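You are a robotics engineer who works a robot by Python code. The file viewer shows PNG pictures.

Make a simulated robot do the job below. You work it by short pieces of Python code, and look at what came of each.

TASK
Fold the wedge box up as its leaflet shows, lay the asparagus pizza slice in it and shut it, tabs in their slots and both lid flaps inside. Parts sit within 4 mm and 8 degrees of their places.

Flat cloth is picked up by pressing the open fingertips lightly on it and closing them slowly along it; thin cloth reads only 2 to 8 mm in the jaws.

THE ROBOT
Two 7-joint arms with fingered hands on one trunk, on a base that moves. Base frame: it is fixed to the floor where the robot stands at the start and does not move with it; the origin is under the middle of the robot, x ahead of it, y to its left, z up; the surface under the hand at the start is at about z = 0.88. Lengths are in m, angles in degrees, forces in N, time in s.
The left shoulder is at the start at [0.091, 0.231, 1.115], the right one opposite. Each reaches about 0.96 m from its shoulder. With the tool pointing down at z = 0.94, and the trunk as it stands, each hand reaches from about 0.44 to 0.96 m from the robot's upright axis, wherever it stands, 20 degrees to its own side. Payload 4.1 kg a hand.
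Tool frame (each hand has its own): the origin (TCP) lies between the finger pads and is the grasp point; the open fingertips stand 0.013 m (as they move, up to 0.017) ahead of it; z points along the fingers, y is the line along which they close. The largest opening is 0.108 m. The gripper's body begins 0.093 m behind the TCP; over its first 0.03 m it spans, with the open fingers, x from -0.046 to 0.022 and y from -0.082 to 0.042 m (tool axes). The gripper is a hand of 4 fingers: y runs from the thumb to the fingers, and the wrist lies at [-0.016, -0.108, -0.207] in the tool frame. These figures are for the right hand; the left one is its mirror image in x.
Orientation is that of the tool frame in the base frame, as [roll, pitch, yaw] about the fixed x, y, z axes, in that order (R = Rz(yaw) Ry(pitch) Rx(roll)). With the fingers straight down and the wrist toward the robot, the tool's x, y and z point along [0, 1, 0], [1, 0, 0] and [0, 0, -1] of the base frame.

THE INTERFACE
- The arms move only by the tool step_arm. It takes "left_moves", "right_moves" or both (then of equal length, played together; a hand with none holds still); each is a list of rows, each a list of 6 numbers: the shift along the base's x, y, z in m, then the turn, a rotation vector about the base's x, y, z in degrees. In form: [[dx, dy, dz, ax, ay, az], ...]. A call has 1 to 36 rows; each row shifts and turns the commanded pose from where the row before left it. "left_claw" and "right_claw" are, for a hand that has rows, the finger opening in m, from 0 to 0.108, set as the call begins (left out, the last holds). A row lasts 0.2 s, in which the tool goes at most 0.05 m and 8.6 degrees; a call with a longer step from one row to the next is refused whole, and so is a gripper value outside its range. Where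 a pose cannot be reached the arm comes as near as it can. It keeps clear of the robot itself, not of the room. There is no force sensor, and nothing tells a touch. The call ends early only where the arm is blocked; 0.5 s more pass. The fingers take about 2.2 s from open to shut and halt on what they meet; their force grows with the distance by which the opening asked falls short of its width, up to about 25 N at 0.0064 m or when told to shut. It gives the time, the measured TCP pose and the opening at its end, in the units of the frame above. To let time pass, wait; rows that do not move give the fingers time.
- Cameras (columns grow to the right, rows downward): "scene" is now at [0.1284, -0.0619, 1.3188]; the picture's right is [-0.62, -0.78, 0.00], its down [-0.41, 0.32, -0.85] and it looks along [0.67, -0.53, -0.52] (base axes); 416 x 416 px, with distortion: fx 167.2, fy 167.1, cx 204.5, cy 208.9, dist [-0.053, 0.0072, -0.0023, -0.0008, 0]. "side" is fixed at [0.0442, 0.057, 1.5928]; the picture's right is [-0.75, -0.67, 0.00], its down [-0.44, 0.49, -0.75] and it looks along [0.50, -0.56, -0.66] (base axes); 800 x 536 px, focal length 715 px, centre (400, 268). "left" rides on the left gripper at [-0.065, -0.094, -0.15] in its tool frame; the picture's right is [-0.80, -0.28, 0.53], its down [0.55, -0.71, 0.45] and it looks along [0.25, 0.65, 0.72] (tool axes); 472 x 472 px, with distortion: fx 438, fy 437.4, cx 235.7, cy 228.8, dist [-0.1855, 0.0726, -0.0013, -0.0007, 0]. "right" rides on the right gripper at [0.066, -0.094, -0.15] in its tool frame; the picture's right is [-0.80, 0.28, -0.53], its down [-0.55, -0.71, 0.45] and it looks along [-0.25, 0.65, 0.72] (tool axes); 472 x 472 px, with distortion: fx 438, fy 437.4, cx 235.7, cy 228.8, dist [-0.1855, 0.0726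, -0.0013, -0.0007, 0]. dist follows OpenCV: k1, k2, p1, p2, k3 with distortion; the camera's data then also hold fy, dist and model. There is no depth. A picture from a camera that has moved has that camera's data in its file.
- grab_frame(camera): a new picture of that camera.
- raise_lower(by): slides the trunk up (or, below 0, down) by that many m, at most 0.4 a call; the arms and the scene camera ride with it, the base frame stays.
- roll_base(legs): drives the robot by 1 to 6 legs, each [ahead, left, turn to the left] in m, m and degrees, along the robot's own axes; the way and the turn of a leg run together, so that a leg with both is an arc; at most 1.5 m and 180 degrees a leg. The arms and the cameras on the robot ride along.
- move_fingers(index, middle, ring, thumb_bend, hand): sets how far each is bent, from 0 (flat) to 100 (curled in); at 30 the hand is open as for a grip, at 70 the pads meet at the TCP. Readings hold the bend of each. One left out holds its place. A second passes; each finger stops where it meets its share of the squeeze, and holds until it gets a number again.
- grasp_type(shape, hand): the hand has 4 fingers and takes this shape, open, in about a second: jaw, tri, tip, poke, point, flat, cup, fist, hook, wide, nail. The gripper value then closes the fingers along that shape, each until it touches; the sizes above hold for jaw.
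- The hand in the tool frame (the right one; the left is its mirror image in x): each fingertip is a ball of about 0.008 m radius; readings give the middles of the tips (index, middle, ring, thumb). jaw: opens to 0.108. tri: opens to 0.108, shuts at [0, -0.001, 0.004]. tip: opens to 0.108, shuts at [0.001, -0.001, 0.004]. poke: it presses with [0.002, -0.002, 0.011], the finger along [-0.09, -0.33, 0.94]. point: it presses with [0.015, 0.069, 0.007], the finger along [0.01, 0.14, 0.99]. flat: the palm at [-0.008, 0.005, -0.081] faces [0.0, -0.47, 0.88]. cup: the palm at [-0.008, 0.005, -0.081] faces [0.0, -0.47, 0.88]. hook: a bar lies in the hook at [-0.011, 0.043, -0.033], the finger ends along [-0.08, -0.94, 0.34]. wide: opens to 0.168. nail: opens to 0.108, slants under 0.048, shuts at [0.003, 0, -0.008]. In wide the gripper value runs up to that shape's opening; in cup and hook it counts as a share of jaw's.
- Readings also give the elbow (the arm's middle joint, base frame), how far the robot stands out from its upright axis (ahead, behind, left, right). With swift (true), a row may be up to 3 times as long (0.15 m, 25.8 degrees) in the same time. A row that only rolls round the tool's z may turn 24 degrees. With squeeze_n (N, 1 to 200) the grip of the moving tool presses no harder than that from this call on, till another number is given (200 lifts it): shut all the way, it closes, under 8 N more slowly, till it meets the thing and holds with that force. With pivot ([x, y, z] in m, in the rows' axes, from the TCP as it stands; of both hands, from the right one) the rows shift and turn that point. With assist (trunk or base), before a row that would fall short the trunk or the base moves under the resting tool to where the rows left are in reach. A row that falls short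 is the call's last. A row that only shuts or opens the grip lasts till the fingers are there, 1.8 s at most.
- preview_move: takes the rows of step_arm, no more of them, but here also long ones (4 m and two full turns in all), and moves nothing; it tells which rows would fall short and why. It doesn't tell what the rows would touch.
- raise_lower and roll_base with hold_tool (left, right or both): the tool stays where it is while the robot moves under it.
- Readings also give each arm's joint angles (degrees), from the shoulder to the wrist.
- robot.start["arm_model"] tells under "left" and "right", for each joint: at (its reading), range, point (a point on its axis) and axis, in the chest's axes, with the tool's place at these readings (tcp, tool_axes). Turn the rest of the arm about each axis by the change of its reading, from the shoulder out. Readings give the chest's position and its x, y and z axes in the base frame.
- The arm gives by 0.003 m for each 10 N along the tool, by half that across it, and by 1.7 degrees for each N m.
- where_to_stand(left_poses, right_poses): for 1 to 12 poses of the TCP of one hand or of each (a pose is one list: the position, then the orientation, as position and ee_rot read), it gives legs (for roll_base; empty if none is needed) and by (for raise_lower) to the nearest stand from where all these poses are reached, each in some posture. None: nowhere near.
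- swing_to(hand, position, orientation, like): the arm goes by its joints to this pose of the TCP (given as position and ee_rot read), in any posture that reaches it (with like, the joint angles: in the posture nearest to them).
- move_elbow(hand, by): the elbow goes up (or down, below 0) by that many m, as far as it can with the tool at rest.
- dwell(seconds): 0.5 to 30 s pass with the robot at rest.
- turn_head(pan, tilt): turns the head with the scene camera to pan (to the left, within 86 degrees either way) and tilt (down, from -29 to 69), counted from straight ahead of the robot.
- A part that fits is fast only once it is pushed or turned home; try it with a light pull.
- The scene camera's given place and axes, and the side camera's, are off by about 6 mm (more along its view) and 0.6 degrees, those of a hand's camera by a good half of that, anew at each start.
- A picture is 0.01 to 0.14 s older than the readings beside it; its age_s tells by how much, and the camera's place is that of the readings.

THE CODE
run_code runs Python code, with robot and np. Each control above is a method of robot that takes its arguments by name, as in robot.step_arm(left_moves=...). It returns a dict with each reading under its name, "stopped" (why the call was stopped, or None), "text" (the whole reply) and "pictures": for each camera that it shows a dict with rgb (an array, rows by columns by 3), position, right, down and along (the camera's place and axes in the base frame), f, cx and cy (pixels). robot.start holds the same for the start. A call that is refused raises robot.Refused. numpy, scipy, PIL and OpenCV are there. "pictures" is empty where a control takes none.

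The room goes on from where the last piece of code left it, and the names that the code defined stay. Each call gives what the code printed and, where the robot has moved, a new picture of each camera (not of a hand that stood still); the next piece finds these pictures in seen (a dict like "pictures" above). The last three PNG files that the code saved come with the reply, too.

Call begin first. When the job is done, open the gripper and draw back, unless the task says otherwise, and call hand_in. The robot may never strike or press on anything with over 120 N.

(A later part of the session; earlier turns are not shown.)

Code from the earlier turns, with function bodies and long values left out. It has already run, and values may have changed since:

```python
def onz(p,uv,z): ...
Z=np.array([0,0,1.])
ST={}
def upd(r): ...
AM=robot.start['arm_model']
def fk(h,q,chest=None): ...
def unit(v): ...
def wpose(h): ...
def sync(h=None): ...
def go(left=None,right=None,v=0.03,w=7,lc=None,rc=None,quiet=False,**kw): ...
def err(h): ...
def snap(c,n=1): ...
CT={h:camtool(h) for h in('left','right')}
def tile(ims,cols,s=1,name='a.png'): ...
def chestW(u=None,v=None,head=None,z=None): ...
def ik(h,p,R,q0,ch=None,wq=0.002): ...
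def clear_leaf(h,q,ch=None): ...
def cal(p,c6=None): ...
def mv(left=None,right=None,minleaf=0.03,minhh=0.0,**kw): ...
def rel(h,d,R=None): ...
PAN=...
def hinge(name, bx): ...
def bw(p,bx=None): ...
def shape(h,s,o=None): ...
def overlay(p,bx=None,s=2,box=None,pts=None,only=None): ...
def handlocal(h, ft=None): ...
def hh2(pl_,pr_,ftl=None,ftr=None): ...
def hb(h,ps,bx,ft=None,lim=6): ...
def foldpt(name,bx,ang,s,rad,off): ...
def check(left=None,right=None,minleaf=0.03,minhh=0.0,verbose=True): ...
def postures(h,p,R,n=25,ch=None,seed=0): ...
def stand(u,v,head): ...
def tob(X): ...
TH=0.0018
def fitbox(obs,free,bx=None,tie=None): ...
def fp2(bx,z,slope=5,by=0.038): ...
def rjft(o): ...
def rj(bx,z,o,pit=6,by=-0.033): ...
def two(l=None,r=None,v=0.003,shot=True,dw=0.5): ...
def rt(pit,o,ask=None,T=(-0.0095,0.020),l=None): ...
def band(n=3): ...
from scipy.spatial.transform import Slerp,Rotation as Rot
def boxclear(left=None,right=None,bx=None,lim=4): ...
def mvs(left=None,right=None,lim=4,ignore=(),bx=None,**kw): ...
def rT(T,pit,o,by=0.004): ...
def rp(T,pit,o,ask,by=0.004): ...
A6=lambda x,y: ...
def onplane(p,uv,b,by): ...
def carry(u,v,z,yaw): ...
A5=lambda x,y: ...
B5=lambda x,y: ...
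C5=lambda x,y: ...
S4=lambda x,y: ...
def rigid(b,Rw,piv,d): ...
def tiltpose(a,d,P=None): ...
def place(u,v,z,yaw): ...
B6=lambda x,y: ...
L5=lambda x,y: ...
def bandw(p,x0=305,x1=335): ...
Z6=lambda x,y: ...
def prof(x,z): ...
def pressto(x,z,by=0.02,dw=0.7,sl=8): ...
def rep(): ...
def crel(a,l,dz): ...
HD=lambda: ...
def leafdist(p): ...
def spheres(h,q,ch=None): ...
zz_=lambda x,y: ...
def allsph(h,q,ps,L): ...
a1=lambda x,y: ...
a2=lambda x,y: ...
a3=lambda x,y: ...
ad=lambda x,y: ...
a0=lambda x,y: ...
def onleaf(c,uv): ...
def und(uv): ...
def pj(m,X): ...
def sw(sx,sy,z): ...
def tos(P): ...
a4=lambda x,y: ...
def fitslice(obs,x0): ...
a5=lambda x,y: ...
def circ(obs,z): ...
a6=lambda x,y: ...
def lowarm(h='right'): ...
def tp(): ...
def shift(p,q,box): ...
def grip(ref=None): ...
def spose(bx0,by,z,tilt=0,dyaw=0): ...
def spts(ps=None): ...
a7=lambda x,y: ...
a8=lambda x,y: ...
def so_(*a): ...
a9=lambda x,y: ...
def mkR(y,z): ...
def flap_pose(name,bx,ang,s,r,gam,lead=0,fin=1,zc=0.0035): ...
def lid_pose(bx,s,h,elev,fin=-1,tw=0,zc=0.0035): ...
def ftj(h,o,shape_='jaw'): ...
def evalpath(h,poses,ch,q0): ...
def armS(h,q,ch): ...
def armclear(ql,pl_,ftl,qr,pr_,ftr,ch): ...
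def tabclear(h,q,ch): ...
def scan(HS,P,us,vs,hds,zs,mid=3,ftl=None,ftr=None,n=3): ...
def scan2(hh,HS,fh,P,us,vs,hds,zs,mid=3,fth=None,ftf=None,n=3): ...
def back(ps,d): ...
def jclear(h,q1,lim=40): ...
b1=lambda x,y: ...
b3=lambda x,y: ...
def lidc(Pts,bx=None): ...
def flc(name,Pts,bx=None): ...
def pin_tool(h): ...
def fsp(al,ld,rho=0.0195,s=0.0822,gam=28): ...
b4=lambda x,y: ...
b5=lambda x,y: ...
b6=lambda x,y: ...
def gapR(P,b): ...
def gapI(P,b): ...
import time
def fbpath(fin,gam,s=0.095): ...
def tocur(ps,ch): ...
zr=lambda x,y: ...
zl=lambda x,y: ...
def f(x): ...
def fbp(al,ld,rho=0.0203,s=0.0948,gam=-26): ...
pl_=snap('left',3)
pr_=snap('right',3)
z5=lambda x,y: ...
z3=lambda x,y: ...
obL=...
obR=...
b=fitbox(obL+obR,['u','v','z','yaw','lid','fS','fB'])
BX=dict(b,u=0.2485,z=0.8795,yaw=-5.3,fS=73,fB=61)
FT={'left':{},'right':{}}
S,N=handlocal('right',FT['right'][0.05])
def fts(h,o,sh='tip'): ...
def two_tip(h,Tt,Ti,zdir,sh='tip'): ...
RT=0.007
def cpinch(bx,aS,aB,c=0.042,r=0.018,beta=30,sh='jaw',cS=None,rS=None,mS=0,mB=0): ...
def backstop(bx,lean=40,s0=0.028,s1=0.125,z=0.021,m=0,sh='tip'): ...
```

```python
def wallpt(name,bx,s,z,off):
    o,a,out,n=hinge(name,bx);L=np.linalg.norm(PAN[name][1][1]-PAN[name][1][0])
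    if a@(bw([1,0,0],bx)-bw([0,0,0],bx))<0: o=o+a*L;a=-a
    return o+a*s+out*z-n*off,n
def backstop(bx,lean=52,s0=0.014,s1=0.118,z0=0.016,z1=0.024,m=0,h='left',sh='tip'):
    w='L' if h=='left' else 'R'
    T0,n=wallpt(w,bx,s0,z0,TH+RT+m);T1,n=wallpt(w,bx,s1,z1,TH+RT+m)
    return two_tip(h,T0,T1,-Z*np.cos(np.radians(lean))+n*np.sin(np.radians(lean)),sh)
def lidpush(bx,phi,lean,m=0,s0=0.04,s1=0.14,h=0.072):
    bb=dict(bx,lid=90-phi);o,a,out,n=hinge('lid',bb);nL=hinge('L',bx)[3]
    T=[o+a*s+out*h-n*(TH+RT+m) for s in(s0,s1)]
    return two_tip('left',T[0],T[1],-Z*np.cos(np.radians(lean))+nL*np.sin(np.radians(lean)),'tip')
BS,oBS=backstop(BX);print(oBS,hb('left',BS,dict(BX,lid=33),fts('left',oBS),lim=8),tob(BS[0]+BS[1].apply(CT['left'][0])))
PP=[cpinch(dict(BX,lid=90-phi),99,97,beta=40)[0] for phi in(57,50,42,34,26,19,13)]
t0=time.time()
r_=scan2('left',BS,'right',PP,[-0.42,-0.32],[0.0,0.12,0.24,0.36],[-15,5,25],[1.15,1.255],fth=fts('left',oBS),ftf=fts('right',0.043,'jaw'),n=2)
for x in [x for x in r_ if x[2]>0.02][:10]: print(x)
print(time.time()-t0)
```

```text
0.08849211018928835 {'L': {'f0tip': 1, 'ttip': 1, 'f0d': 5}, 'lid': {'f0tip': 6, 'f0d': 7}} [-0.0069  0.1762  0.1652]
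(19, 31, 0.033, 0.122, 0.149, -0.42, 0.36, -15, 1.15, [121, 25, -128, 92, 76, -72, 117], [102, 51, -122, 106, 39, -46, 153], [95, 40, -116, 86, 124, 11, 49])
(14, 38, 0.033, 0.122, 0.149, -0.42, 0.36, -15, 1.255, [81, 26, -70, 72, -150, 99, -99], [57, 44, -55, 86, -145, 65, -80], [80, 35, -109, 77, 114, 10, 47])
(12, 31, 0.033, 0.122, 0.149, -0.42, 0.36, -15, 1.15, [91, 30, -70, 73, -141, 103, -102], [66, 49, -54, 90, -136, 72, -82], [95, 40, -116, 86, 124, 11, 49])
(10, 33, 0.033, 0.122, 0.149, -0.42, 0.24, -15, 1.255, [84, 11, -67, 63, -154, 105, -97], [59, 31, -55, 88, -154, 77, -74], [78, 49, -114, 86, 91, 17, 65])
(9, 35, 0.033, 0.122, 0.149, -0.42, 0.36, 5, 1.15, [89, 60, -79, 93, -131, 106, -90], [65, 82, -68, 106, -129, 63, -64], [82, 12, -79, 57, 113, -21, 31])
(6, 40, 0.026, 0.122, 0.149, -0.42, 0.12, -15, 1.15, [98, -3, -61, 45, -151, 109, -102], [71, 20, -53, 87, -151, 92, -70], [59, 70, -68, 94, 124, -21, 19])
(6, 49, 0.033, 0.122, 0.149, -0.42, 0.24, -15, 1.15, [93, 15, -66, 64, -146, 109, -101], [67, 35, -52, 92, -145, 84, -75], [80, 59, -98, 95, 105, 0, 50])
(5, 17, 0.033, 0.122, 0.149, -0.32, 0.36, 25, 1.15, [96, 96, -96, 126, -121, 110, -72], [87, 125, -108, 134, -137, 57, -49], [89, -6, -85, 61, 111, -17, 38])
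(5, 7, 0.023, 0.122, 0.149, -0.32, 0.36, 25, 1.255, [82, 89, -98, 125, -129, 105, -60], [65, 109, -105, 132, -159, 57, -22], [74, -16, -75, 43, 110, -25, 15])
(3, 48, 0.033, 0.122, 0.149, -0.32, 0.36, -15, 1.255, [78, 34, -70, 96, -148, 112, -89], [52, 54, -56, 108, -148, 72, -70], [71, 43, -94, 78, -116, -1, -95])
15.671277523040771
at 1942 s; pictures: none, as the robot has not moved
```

```python
t0=time.time()
r_=scan2('left',BS,'right',PP,[-0.46,-0.38],[0.2,0.32,0.44],[-30,-15,0],[1.1,1.18,1.26],fth=fts('left',oBS),ftf=fts('right',0.043,'jaw'),n=4)
for x in [x for x in r_ if x[2]>0.02][:12]: print(x)
print(time.time()-t0)
```

```text
(38, 43, 0.032, 0.122, 0.149, -0.46, 0.44, -15, 1.26, [99, 27, -109, 57, -118, 72, -91], [83, 47, -100, 69, -122, 35, -71], [68, 20, -74, 49, 110, -16, 26])
(38, 47, 0.033, 0.122, 0.149, -0.38, 0.44, -30, 1.26, [103, 15, -105, 62, -121, 74, -89], [85, 36, -96, 73, -126, 39, -70], [68, 50, -93, 72, -117, -2, -89])
(37, 46, 0.033, 0.122, 0.149, -0.38, 0.44, -30, 1.18, [112, 17, -110, 64, -110, 71, -92], [95, 39, -102, 77, -116, 38, -72], [50, 51, -54, 79, -101, 22, -126])
(36, 36, 0.033, 0.122, 0.149, -0.38, 0.44, -15, 1.1, [117, 41, -111, 81, -109, 79, -91], [100, 65, -104, 94, -114, 45, -70], [61, 29, -47, 68, -101, 37, -136])
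(32, 51, 0.033, 0.122, 0.149, -0.46, 0.44, -15, 1.18, [108, 29, -115, 59, -108, 71, -95], [93, 51, -107, 73, -111, 36, -74], [80, 28, -92, 63, 108, -7, 49])
(31, 54, 0.033, 0.122, 0.149, -0.38, 0.44, -30, 1.1, [122, 19, -116, 63, -98, 69, -98], [106, 41, -109, 78, -102, 36, -78], [56, 55, -54, 84, -102, 28, -118])
(32, 30, 0.033, 0.122, 0.149, -0.38, 0.32, -15, 1.1, [122, 27, -113, 76, -100, 83, -85], [108, 52, -108, 99, -117, 52, -51], [52, 43, -43, 79, -92, 38, -142])
(29, 37, 0.033, 0.122, 0.149, -0.38, 0.32, -30, 1.1, [128, 6, -117, 58, -89, 72, -95], [116, 29, -115, 83, -105, 39, -57], [43, 69, -47, 92, -86, 25, -135])
(28, 48, 0.033, 0.122, 0.149, -0.46, 0.44, -15, 1.1, [115, 30, -119, 58, -100, 71, -102], [102, 54, -111, 75, -100, 37, -81], [90, 32, -99, 70, 110, -6, 57])
(26, 53, 0.033, 0.122, 0.149, -0.46, 0.32, -15, 1.1, [120, 17, -121, 52, -92, 75, -98], [110, 42, -117, 79, -104, 41, -61], [84, 49, -92, 83, 111, -9, 48])
(27, 26, 0.033, 0.122, 0.149, -0.46, 0.44, -30, 1.1, [115, 6, -120, 31, -88, 65, -117], [103, 30, -111, 56, -84, 34, -97], [52, 44, -36, 64, -93, 38, -146])
(26, 29, 0.033, 0.122, 0.149, -0.46, 0.44, -30, 1.18, [109, 3, -120, 32, -94, 63, -110], [97, 27, -111, 53, -91, 30, -91], [90, 48, -118, 82, 128, 13, 47])
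39.53832769393921
at 1942 s; pictures: none, as the robot has not moved
```

```python
ps_=snap('scene');print(onz(cal(ps_),np.array([[65,243],[170,268],[30,300],[10,295],[110,254]],float),0.0))
ch=chestW(-0.40,0.42,-22,1.2)
BR,oBR=backstop(BX,lean=30,s0=0.04,s1=0.14,z0=0.02,z1=0.02,h='right');print(oBR,hb('right',BR,dict(BX,lid=55),fts('right',oBR),lim=12))
LP=[lidpush(BX,phi,l)[0] for phi,l in[(91,62),(75,55),(60,48),(45,42),(35,38)]]
print([hh2(p,BR,fts('left',0.084),fts('right',0.084))[0] for p in LP],[hb('left',p,dict(BX,lid=90-phi),fts('left',0.084),lim=5) for p,phi in zip(LP,(91,75,60,45,35))])
for nm,h,PPx in[('pinch','right',PP),('BR','right',[BR]),('BS','left',[BS]),('push','left',LP)]:
    print(nm)
    for q0 in postures(h,*PPx[0],n=14,ch=ch):
        Q,e,m=evalpath(h,PPx,ch,q0);print('  ',Q[0].round().astype(int).tolist(),Q[-1].round().astype(int).tolist(),round(e,1),round(m),round(min(tabclear(h,q,ch) for q in Q),3),round(min(clear_leaf(h,q,ch) for q in Q),3))
```

```text
[[0.9383 2.3047 0.    ]
 [0.9512 0.7619 0.    ]
 [0.2222 1.8775 0.    ]
 [0.1968 2.1269 0.    ]
 [0.9456 1.5639 0.    ]]
0.08419980501452673 {'R': {'f0tip': 1, 'ttip': 1, 'td': 3}}
[108, 91, 75, 58, 48] [{'lid': {'ttip': 1, 'f0tip': 1}}, {'lid': {'f0tip': 1, 'ttip': 1}}, {'lid': {'f0tip': 1, 'ttip': 1}}, {'lid': {'f0tip': 1, 'ttip': 1}}, {'lid': {'f0tip': 1, 'ttip': 1}}]
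pinch
   [125, 12, -145, 91, 80, -52, 124] [101, 43, -131, 98, 30, -34, 162] 0.0 2 0.149 0.122
   [85, 26, -67, 73, -148, 98, -106] [60, 42, -51, 84, -139, 65, -92] 0.0 16 0.149 0.122
   [116, 19, -125, 67, -101, 66, -86] [101, 42, -118, 81, -119, 33, -55] 0.0 22 0.149 0.122
   [61, 8, -22, 82, 164, 106, -141] [44, -20, 37, 95, 164, 80, -167] 0.1 0 0.149 0.122
   [70, 19, -61, 82, 15, -106, 78] [46, 29, -41, 96, 21, -78, 90] 0.0 9 0.149 0.122
BR
   [76, 23, -58, 29, 111, -59, -16] [76, 23, -58, 29, 111, -59, -16] 0.0 27 0.116 0.065
BS
   [94, 38, -122, 87, 138, 19, 40] [94, 38, -122, 87, 138, 19, 40] 0.0 25 0.066 0.321
   [47, 34, -42, 66, -96, 31, -150] [47, 34, -42, 66, -96, 31, -150] 0.0 22 0.066 0.321
   [62, 43, -80, 68, -54, 8, -164] [62, 43, -80, 68, -54, 8, -164] 0.0 8 0.066 0.321
   [65, 44, -88, 73, -25, 1, 172] [65, 44, -88, 73, -25, 1, 172] 0.0 0 0.057 0.321
   [84, 43, -102, 75, -164, 0, -31] [84, 43, -102, 75, -164, 0, -31] 0.0 0 0.066 0.321
   [90, 39, -120, 67, -111, -14, -73] [90, 39, -120, 67, -111, -14, -73] 0.0 27 0.066 0.321
   [87, 42, -106, 82, 164, 8, 4] [87, 42, -106, 82, 164, 8, 4] 0.0 0 0.066 0.321
   [52, 40, -63, 87, 45, -23, 86] [52, 40, -63, 87, 45, -23, 86] 0.0 57 0.063 0.321
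push
   [89, 46, -105, 85, 118, 6, 58] [114, 20, -141, 80, 147, 10, 55] 0.1 6 0.134 0.245
   [51, 31, -31, 61, -90, 41, -151] [64, 29, -45, 62, -115, 48, -130] 0.0 21 0.121 0.245
   [64, 43, -72, 65, -44, 18, -166] [93, 36, -111, 63, -57, 13, -134] 0.1 6 0.111 0.245
   [70, 46, -86, 71, -13, 10, 172] [98, 35, -126, 75, 7, -2, 172] 0.1 0 0.1 0.245
   [91, 44, -104, 70, -163, -11, -18] [112, 22, -136, 68, -158, -4, -3] 0.0 1 0.134 0.245
   [88, 46, -98, 77, 164, -5, 11] [113, 22, -136, 76, 164, 4, 35] 0.1 0 0.134 0.245
   [61, 44, -63, 86, 71, -20, 78] [70, 35, -70, 84, 52, -41, 88] 0.1 58 0.134 0.245
   [74, 47, -91, 81, 35, 1, 128] [92, 37, -111, 82, 43, -15, 127] 0.0 36 0.103 0.245
at 1942 s; pictures: none, as the robot has not moved
```

```python
ch0=chestW()
for nm,h,PPx in[('BR','right',[back(BR,0.12),BR]),('push','left',[back(LP[0],0.08)]+LP)]:
    Q,e,m=evalpath(h,PPx,ch0,ST[h+'_joint angles']);print(nm,Q.round().astype(int).tolist(),round(e,1),round(m),round(min(tabclear(h,q,ch0) for q in Q),3),round(min(clear_leaf(h,q,ch0) for q in Q),3))
aR=back(BR,0.12);aL=back(LP[0],0.08);print(aR[0],aL[0])
print(boxclear(aL,aR,BX,20));check(left=aL,right=aR)
```

```text
BR [[25, 86, -44, 130, 41, -40, 95], [22, 67, -49, 123, 23, -46, 97]] 0.6 14 0.108 0.043
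push [[63, 9, -19, 50, 92, -78, 7], [55, 6, -23, 63, 87, -73, 13], [53, 6, -27, 72, 80, -72, 18], [52, 6, -31, 78, 73, -71, 23], [51, 6, -35, 82, 66, -70, 26], [51, 5, -37, 84, 62, -70, 27]] 0.8 28 0.134 0.245
[ 0.3442 -0.03    1.0081] [0.3747 0.2256 1.0285]
{}
check FAIL leaf 0.022 hh 0.183 ik 6.9 {'left': [66, 13, -30, 48, 103, -73, 5], 'right': [116, 79, -147, 123, 164, 18, -4]}
at 1942 s; pictures: scene, side
```

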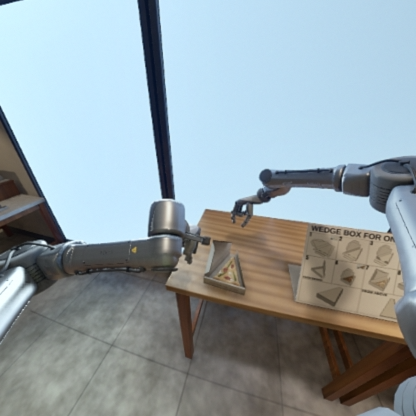

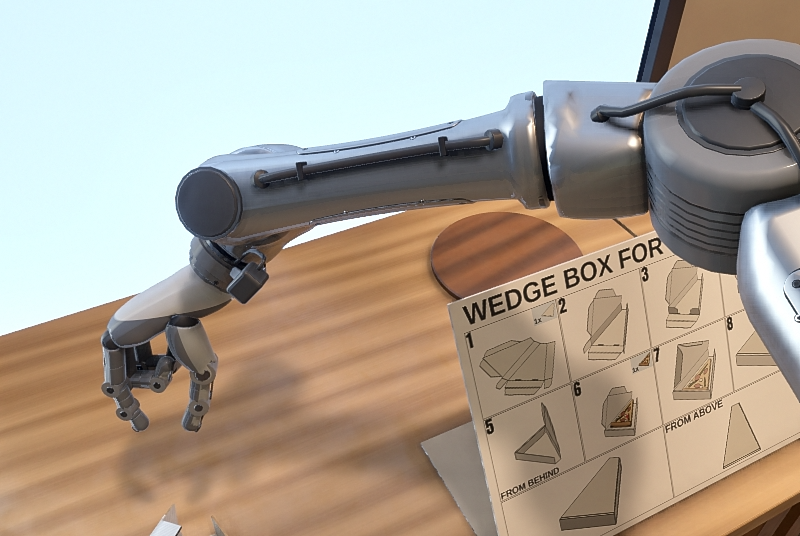

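```python
lo_,hi_=np.array(AM['right']['range']).T
def bestpath(h,PPx,ch,seeds):
    best=None
    for q0 in seeds:
        q,e1,e2=ik(h,*PPx[0],np.array(q0,float),ch)
        if e1>1: continue
        Q,e,m=evalpath(h,PPx,ch,q)
        if e<1.2 and (best is None or m>best[0]): best=(round(m),Q,min(clear_leaf(h,q,ch) for q in Q[[0,-1]]),min(tabclear(h,q,ch) for q in Q[[0,-1]]))
    return best
BR,oBR=backstop(BX,lean=20,s0=0.03,s1=0.13,z0=0.02,z1=0.02,h='right')
sR=[[100,20,-100,90,50,-75,100],[110,25,-115,90,70,-70,110],[90,30,-85,85,40,-85,90]];sL=[[55,40,-63,87,55,-23,80],[75,35,-90,75,100,-10,45]]
out=[]
for u in(-0.42,-0.35):
  for v in(0.24,0.33,0.42):
    for hd in(-25,-12,0):
      for zc in(1.1,1.2):
        ch=chestW(u,v,hd,zc);a=bestpath('right',PP[::2],ch,sR)
        if not a or a[0]<15: continue
        b_=bestpath('right',[BR],ch,[[80,30,-70,50,100,-60,0],[90,30,-90,70,70,-70,50]]);c=bestpath('left',[BS],ch,sL);d=bestpath('left',LP[::2],ch,sL)
        if b_ and c and d: out.append((min(a[0],b_[0],c[0],d[0]),u,v,hd,zc,a[0],b_[0],c[0],d[0],round(b_[2],3),round(c[3],3),a[1][0].round().tolist(),a[1][-1].round().tolist(),b_[1][0].round().tolist(),c[1][0].round().tolist()))
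out.sort(key=lambda x:-x[0])
for x in out[:8]: print(x)
```

```text
(35, -0.42, 0.33, -25, 1.1, 35, 50, 42, 46, np.float64(0.095), np.float64(0.066), [119.0, 14.0, -112.0, 78.0, 76.0, -80.0, 105.0], [99.0, 39.0, -103.0, 100.0, 50.0, -55.0, 137.0], [84.0, 27.0, -69.0, 59.0, 97.0, -51.0, 15.0], [54.0, 61.0, -59.0, 102.0, 61.0, -25.0, 82.0])
(32, -0.42, 0.42, -25, 1.1, 32, 40, 50, 56, np.float64(0.095), np.float64(0.064), [117.0, 22.0, -115.0, 81.0, 72.0, -75.0, 102.0], [97.0, 46.0, -105.0, 97.0, 51.0, -47.0, 130.0], [82.0, 25.0, -57.0, 42.0, 97.0, -60.0, -2.0], [58.0, 49.0, -59.0, 94.0, 54.0, -30.0, 86.0])
(31, -0.35, 0.42, -25, 1.1, 31, 63, 37, 41, np.float64(0.095), np.float64(0.055), [121.0, 30.0, -116.0, 100.0, 69.0, -78.0, 112.0], [98.0, 54.0, -107.0, 112.0, 44.0, -50.0, 137.0], [78.0, 42.0, -67.0, 74.0, 98.0, -52.0, 14.0], [50.0, 48.0, -53.0, 107.0, 40.0, -38.0, 96.0])
(28, -0.42, 0.33, -25, 1.2, 28, 45, 49, 49, np.float64(0.095), np.float64(0.066), [111.0, 10.0, -116.0, 78.0, 70.0, -78.0, 112.0], [91.0, 34.0, -107.0, 95.0, 38.0, -52.0, 144.0], [77.0, 22.0, -70.0, 53.0, 95.0, -45.0, 10.0], [47.0, 55.0, -61.0, 95.0, 55.0, -18.0, 79.0])
(28, -0.42, 0.42, -25, 1.2, 31, 28, 58, 59, np.float64(0.095), np.float64(0.066), [99.0, 22.0, -103.0, 80.0, 53.0, -84.0, 103.0], [78.0, 42.0, -91.0, 92.0, 38.0, -53.0, 125.0], [77.0, 17.0, -55.0, 30.0, 97.0, -56.0, -14.0], [51.0, 43.0, -60.0, 86.0, 49.0, -23.0, 82.0])
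(27, -0.42, 0.24, -25, 1.1, 27, 46, 37, 39, np.float64(0.095), np.float64(0.066), [120.0, 4.0, -108.0, 69.0, 80.0, -85.0, 104.0], [101.0, 30.0, -102.0, 100.0, 51.0, -61.0, 143.0], [85.0, 23.0, -71.0, 66.0, 88.0, -49.0, 30.0], [90.0, 75.0, -110.0, 106.0, 117.0, 4.0, 44.0])
(27, -0.42, 0.33, -12, 1.1, 27, 65, 54, 55, np.float64(0.095), np.float64(0.066), [119.0, 31.0, -118.0, 94.0, 75.0, -83.0, 113.0], [100.0, 57.0, -111.0, 112.0, 45.0, -56.0, 145.0], [75.0, 49.0, -68.0, 79.0, 90.0, -49.0, 28.0], [72.0, 45.0, -76.0, 90.0, 72.0, -18.0, 75.0])
(27, -0.35, 0.33, -25, 1.1, 27, 60, 29, 32, np.float64(0.095), np.float64(0.058), [123.0, 21.0, -111.0, 97.0, 75.0, -83.0, 115.0], [100.0, 46.0, -106.0, 115.0, 44.0, -59.0, 145.0], [79.0, 39.0, -70.0, 84.0, 87.0, -49.0, 31.0], [43.0, 60.0, -50.0, 115.0, 46.0, -33.0, 92.0])
at 1942 s; pictures: none, as the robot has not moved
```

```python
ch=chestW(-0.41,0.36,-23,1.12)
TR=(np.array([0.33,-0.02,1.10]),BR[1]);TL=(np.array([0.30,0.30,1.10]),LP[0][1])
tr,tl=tocur(TR,ch),tocur(TL,ch);print(tr[0],tl[0])
mvs(left=rel('left',[0,0.03,0.10]),right=rel('right',[0,0,0.10]),lim=15)
print(boxclear(tl,tr,BX,30));check(left=tl,right=tr)
```

```text
[0.4769 0.3184 1.2346] [0.2194 0.5107 1.2357]
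left at [0.2035 0.2403 1.184 ] err mm [-1.3 -0.8  1. ] deg [0.6 0.4 0.3] bend [58.0, 93.0, 95.0, 59.0] elb [-0.05  0.54  1.26] q [ 79  38 -52 128  61 -98  72]
right at [0.4667 0.0782 1.1631] err mm [-0.1 -2.   1.2] deg [-0.1 -0.2  0. ] bend [58.0, 93.0, 95.0, 58.0] elb [ 0.21 -0.26  1.42] q [ 102   68 -100   80  141  -50  -13]
{}
check ok leaf 0.202 hh 0.260 ik 0.0 {'left': [42, 55, -9, 110, 83, -63, 69], 'right': [106, 30, -92, 34, 137, -63, -6]}
at 1944 s; pictures: scene, right, left, side
```

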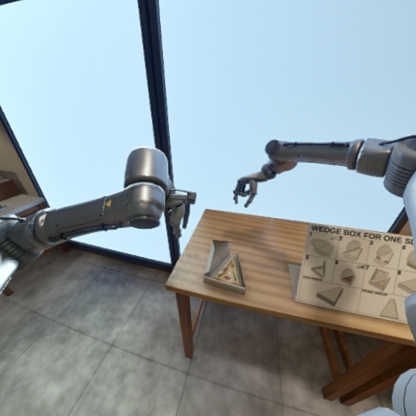

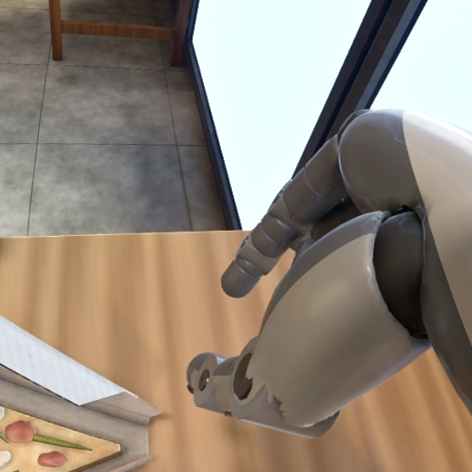

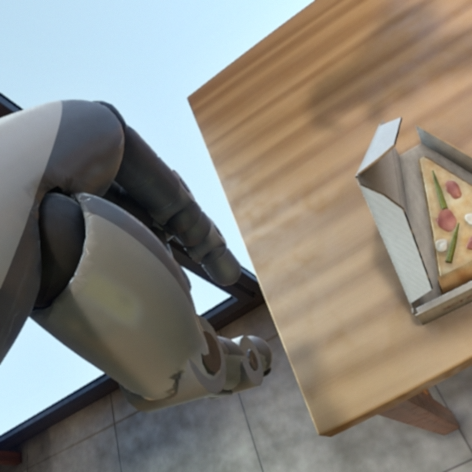

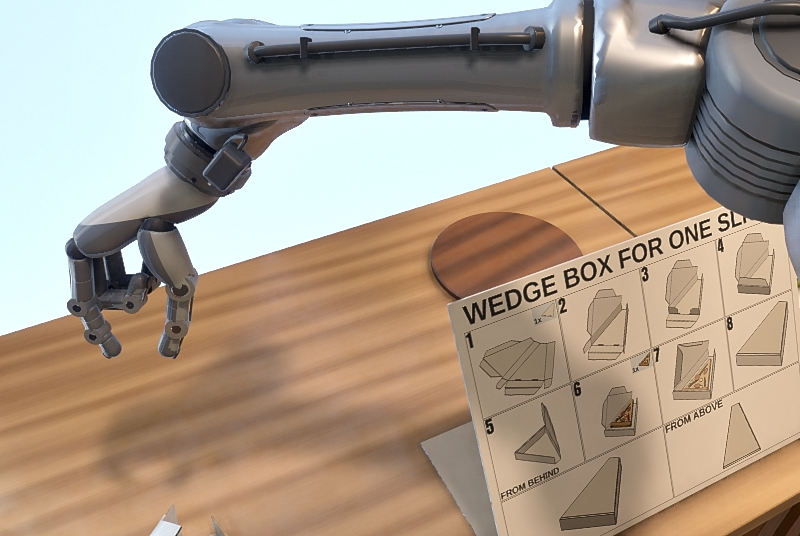

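```python
mvs(left=tl,right=tr,lim=30)
c0=chestW()[0];worst=9
for c in [chestW(c0[0]+(-0.41-c0[0])*k,c0[1]+(0.36-c0[1])*k,25,c0[2]) for k in np.linspace(0,1,5)]+[chestW(-0.41,0.36,hd,z) for hd in(10,-5,-15,-23,-26) for z in(c0[2],1.12)]:
    for h in('left','right'):
        q=np.array(ST[h+'_joint angles']);t,Rt,_,_=fk(h,q,c);worst=min(worst,clear_leaf(h,q,c));o=hb(h,(t,Rot.from_matrix(Rt)),BX,lim=25)
        if o: print(h,c[0],o)
print('leaf',worst)
if worst>0.06:
    stand(-0.41,0.36,-23)
    upd(robot.raise_lower(by=float(1.12-chestW()[0][2])));sync();print(chestW()[0],wpose('left')[0],wpose('right')[0])
```

```text
left at [0.2183 0.5092 1.2379] err mm [-1.1 -1.5  2.2] deg [ 0.1  0.6 -0.2] bend [58.0, 93.0, 95.0, 59.0] elb [-0.25  0.63  1.14] q [ 42  56 -10 111  84 -62  70]
right at [0.4774 0.3186 1.2347] err mm [0.5 0.2 0.1] deg [ 0.1 -0.1  0.2] bend [58.0, 93.0, 95.0, 58.0] elb [ 0.21 -0.02  1.41] q [107  32 -94  38 138 -61  -5]
leaf 0.06944484469006261
chest [-0.4102  0.3537  1.2606] head -23.200000000000003
[-0.4099  0.355   1.1192] [0.2971 0.2926 1.0978] [ 0.3285 -0.0277  1.0949]
at 1953 s; pictures: scene, right, left, side
```

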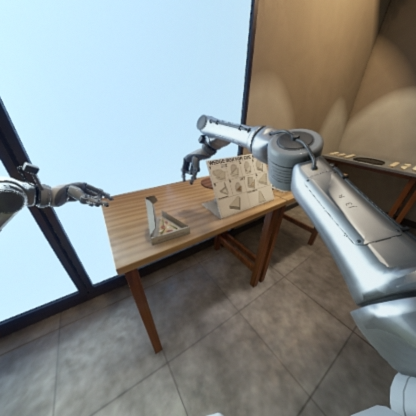

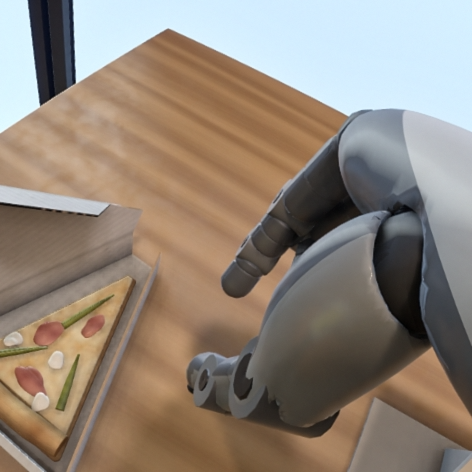

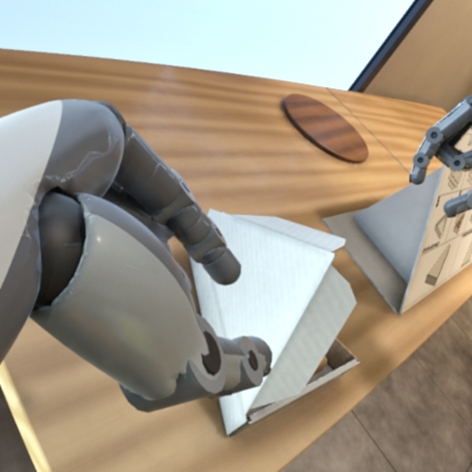

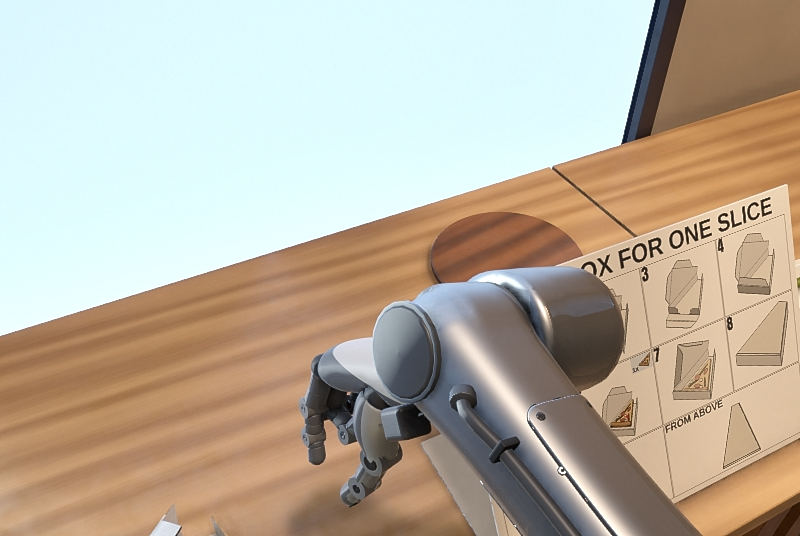

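```python
go(left=(None,None),right=(None,None),lc=0.084,rc=0.084,quiet=True);upd(robot.dwell(seconds=1.0))
aR=(BR[0]+[0,-0.015,0.06],BR[1]);aL=back(LP[0],0.045)
mvs(right=(aR[0]+[0,0,0.06],aR[1]),left=back(LP[0],0.09),lim=20)
mvs(right=aR,left=aL,lim=15)
pl_=snap('left',2);pr_=snap('right',2)
tile([overlay(pl_,BX,s=1.5,only=['lid','fS','fB','L','R','B']),overlay(pr_,BX,s=1.5,only=['lid','fS','fB','L','R','B'])],2)
```

```text
left at [0.379  0.2329 1.0319] err mm [ 0.8 -0.9 -1.3] deg [0.1 0.1 0.1] bend [38.0, 93.0, 95.0, 38.0] elb [0.1  0.64 0.99] q [ 48  46 -18  91  81 -57  57]
right at [0.3221 0.0092 1.0229] err mm [ 0.9 -2.7 -1. ] deg [0.1 0.2 0.3] bend [38.0, 93.0, 95.0, 38.0] elb [-0.11 -0.09  1.26] q [ 105   35 -100   56  137  -46    2]
left at [0.3631 0.1974 1.0116] err mm [ 0.5  0.2 -0.5] deg [0.1 0.1 0.1] bend [38.0, 93.0, 95.0, 38.0] elb [0.09 0.63 0.97] q [ 48  42 -21  93  75 -55  60]
right at [0.3218 0.0103 0.9629] err mm [ 0.6 -1.6 -1. ] deg [0.1 0.2 0.3] bend [38.0, 93.0, 95.0, 38.0] elb [-0.11 -0.09  1.24] q [ 101   34 -101   58  136  -40    1]
at 1959 s; pictures: scene, right, left, side, a.png
```

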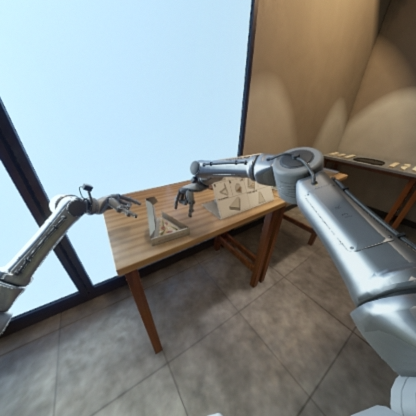

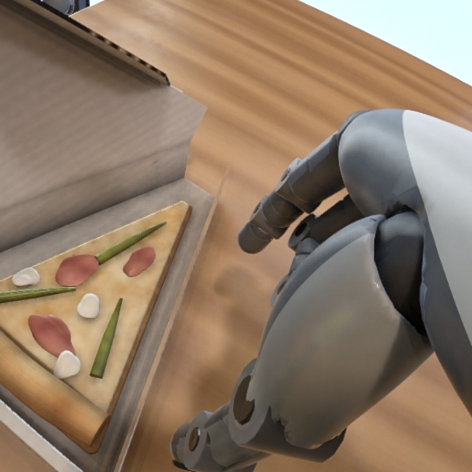

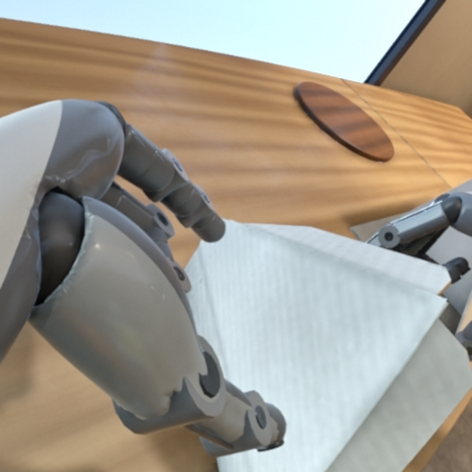

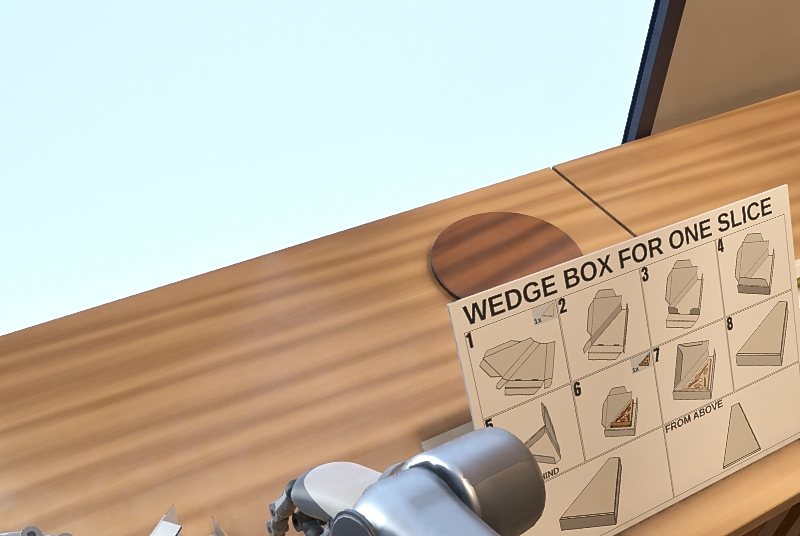

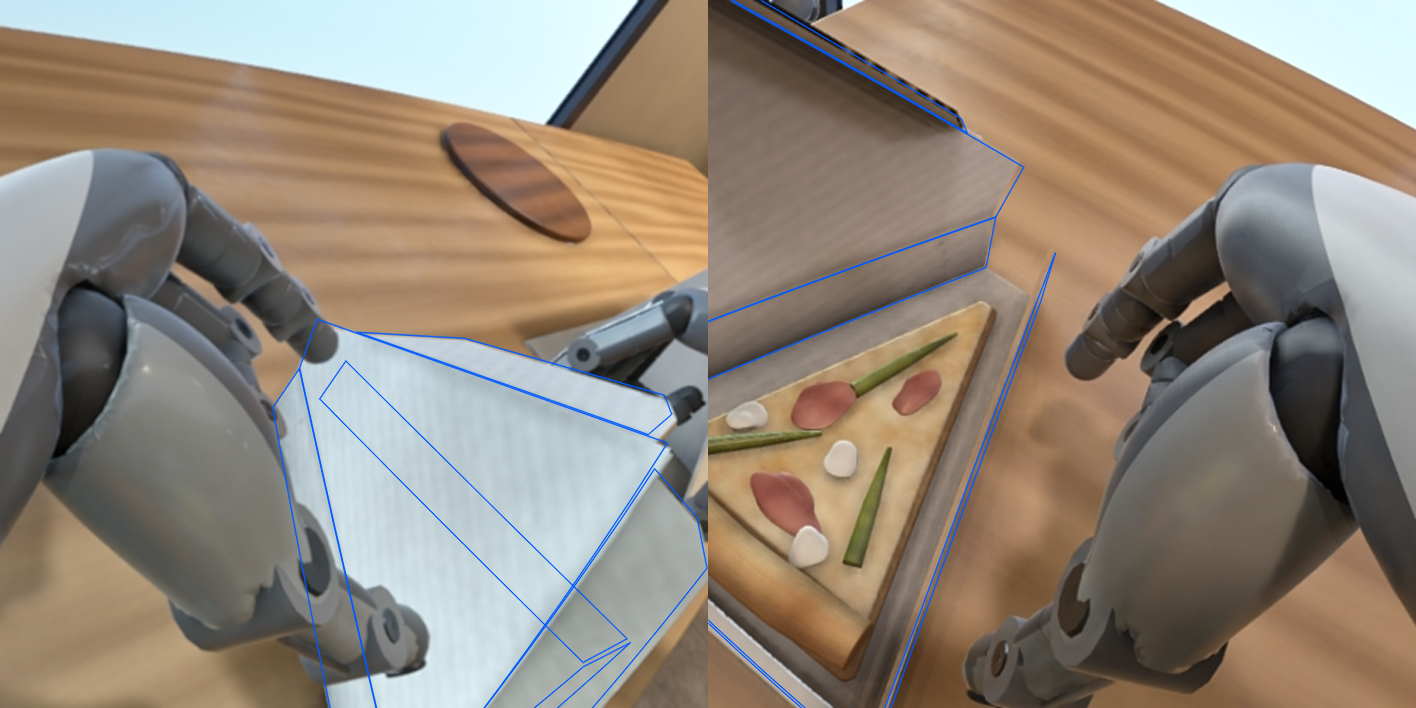

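```python
mv(right=(BR[0]+[0,-0.008,0],BR[1]),v=0.015,quiet=True)
mv(right=(BR[0]+[0,0.001,0],BR[1]),left=lidpush(BX,91,62,m=0.004)[0],v=0.008)
for phi,l in[(88,61),(82,58),(75,55),(68,52),(60,48)]:
    mv(left=lidpush(BX,phi,l)[0],v=0.006,w=2,quiet=True)
err('left')
pl_=snap('left',2);pr_=snap('right',2);bb=dict(BX,lid=30)
tile([overlay(pl_,bb,s=1.5,only=['lid','fS','fB','L','R','B']),overlay(pr_,bb,s=1.5,only=['lid','fS','fB','L','R','B'])],2)
```

```text
left at [0.349  0.162  0.9907] err mm [ 0.4 -2.3 -0.2] deg [0.1 0.1 0.1] bend [38.0, 93.0, 95.0, 38.0] elb [0.09 0.6  0.95] q [ 47  39 -23  94  70 -53  64]
right at [0.3215 0.0253 0.902 ] err mm [ 0.3 -2.6 -1.9] deg [0.1 0.2 0.3] bend [38.0, 93.0, 95.0, 38.0] elb [-0.1  -0.09  1.21] q [  98   32 -103   60  135  -34    2]
left at [0.3318 0.1233 0.9863] err mm [ 0.9 -1.2  0.1] deg [-0.1  0.4 -0.2] bend [39.0, 93.0, 95.0, 38.0] elb [0.11 0.57 0.98] q [ 54  37 -31  94  59 -61  69]
at 1967 s; pictures: scene, right, left, side, a.png
```

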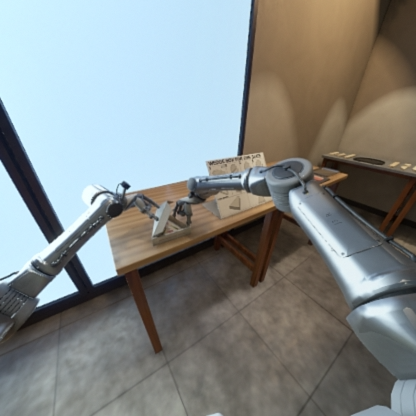

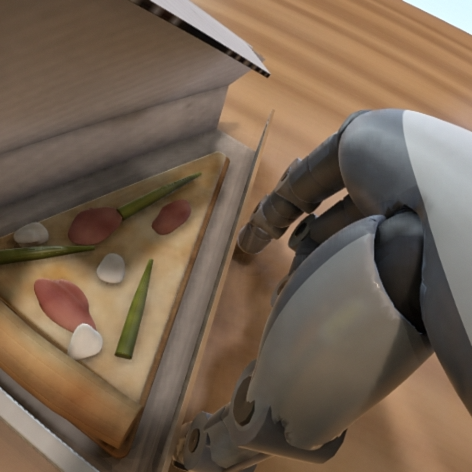

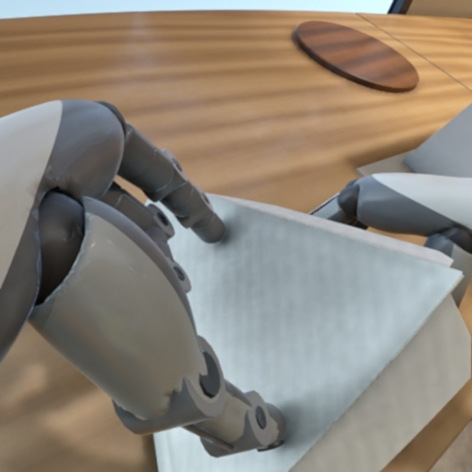

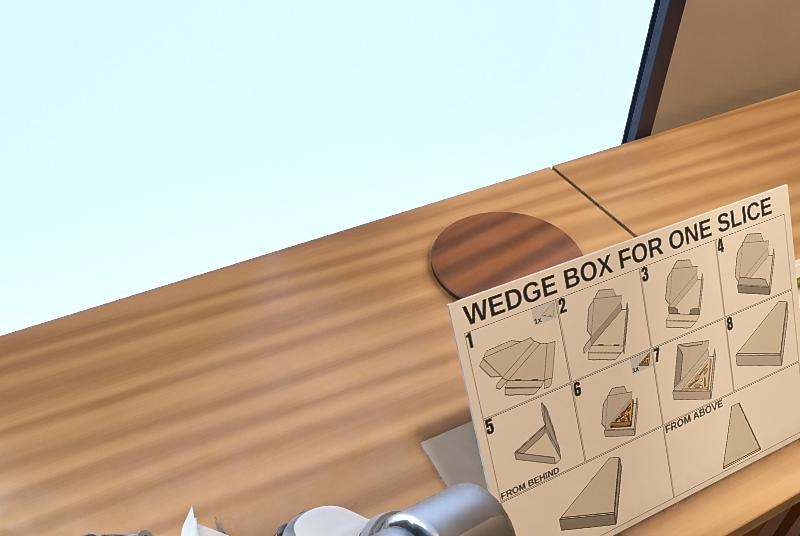

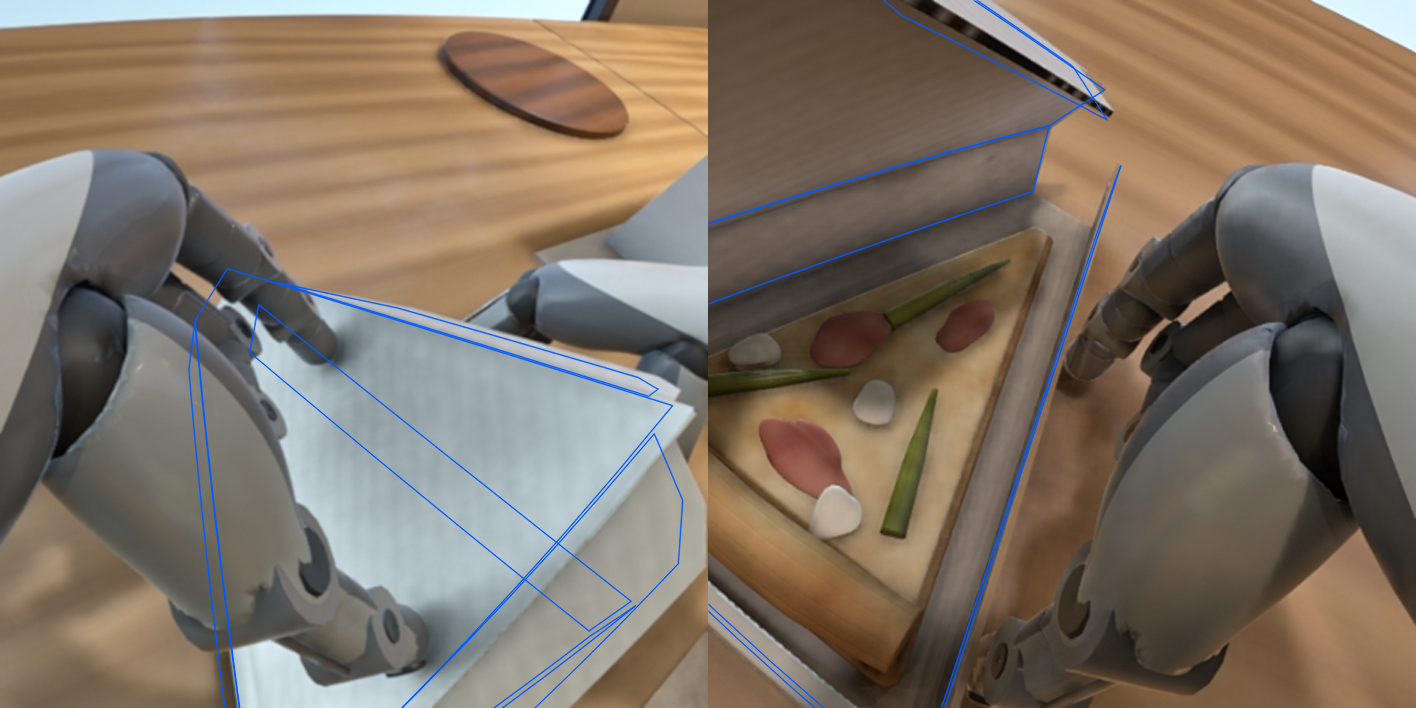

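```python
for phi,l in[(53,45),(46,42),(40,40),(34,38)]:
    mv(left=lidpush(BX,phi,l)[0],v=0.006,w=2,quiet=True)
err('left')
pl_=snap('left',2);pr_=snap('right',2);bb=dict(BX,lid=53)
tile([overlay(pl_,bb,s=1.5,only=['lid','fS','fB','L','R','B']),overlay(pr_,bb,s=1.5,only=['lid','fS','fB','L','R','B'])],2)
```

```text
left at [0.32   0.0967 0.9674] err mm [ 0.  -2.9  0.4] deg [ 0.  -0.1  0. ] bend [39.0, 93.0, 95.0, 40.0] elb [0.12 0.54 0.99] q [ 58  34 -38  94  51 -66  71]
at 1971 s; pictures: scene, left, side, a.png
```

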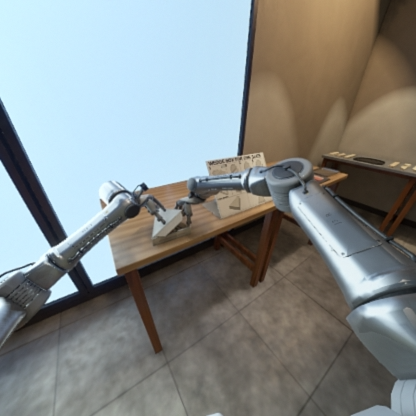

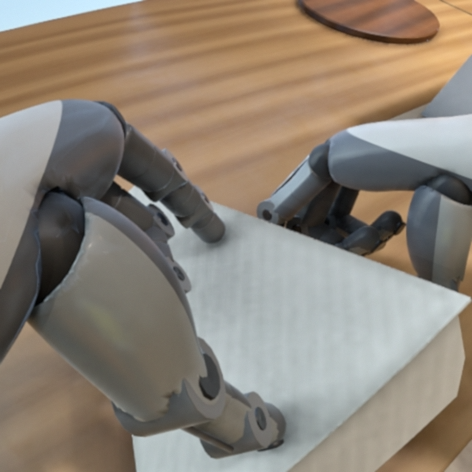

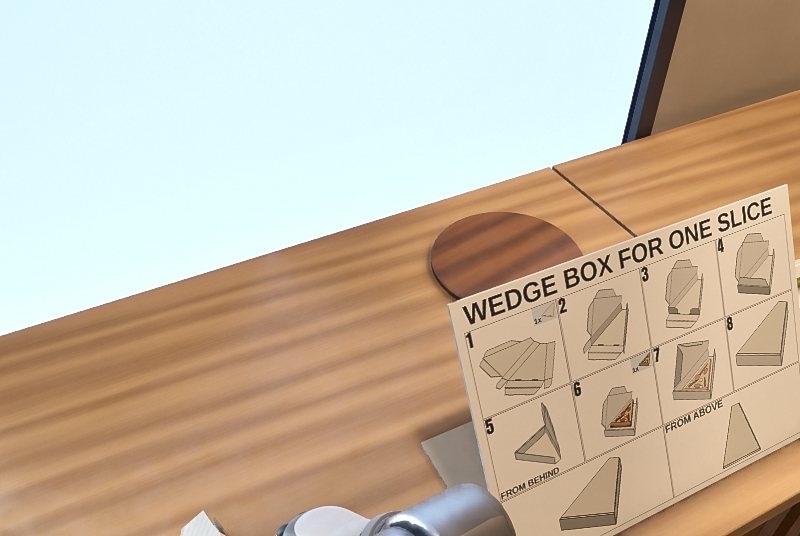

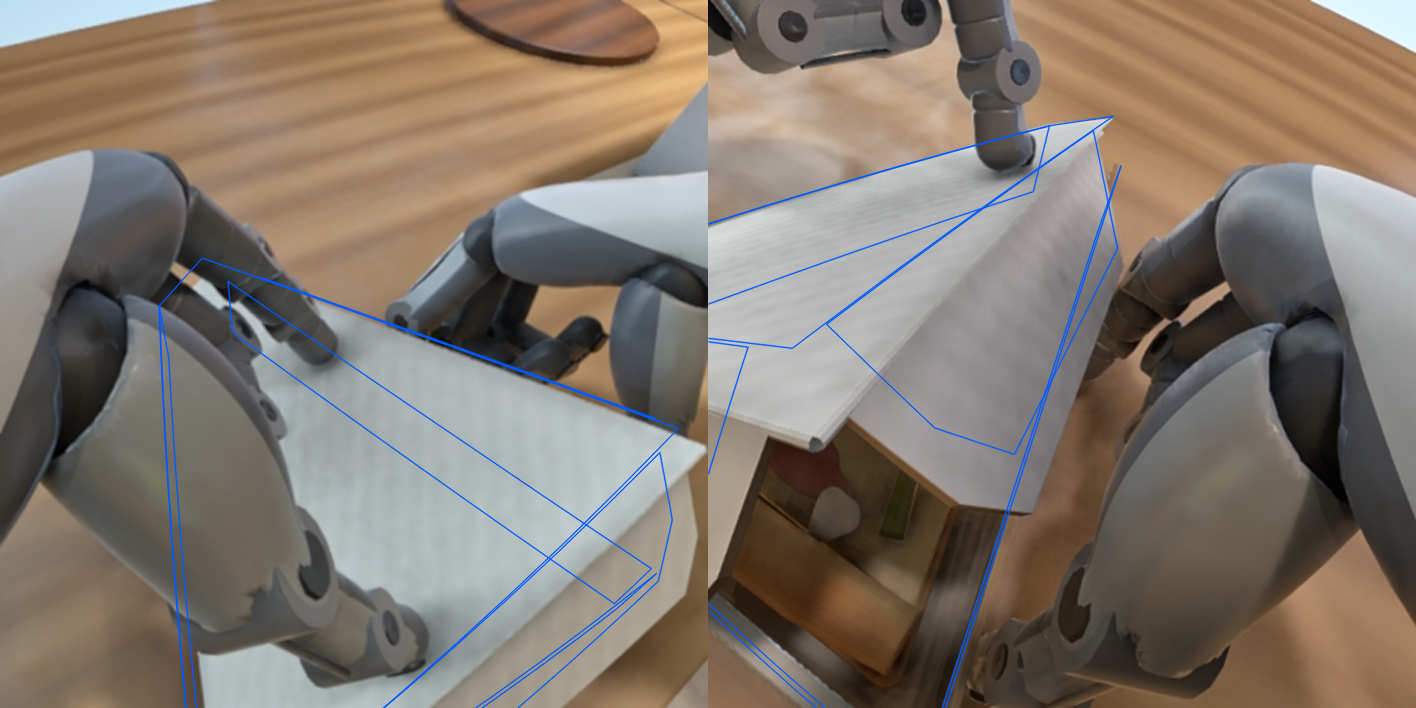

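```python
r15=lambda x,y:b3(x-708,y)
ob=[(pr_,'lid',2,r15(817,451)),(pr_,'fS',4,r15(846,425)),(pr_,'fS',3,r15(953,508)),(pr_,'fS',2,r15(1030,514)),(pr_,'fS','o1',r15(1122,262)),(pr_,'R',1,r15(1116,163)),(pr_,'lid',1,r15(1112,120))]
bb=fitbox(ob,['u','v','lid','fS'],bb)
bb2=fitbox([(pl_,'lid','o2',b3(705,445)),(pl_,'fB','o1',b3(696,535)),(pl_,'fB','o2',b3(686,597))],['u','v','lid'],bb)
for phi,l in[(42,40),(50,44),(58,48),(66,50)]:
    mv(left=lidpush(BX,phi,l)[0],v=0.008,w=2,quiet=True)
pl_=snap('left',2);pr_=snap('right',2);b_=dict(bb,lid=36)
tile([overlay(pl_,b_,s=1.5,only=['lid','fS','fB','L','R','B']),overlay(pr_,b_,s=1.5,only=['lid','fS','fB','L','R','B'])],2)
```

```text
{'u': 0.2471, 'v': 0.1018, 'lid': 57.6016, 'fS': 67.7746} res [ 0.   3.3  0.4 -0.2 -0.4 -3.3 -1.5 -2.3  1.9  2.2  1.2  2.1 -1.1  1.5]
{'u': 0.2436, 'v': 0.097, 'lid': 56.0722} res [-0.  -1.   2.3  1.3 -2.3 -0.4]
at 1974 s; pictures: scene, left, side, a.png
```

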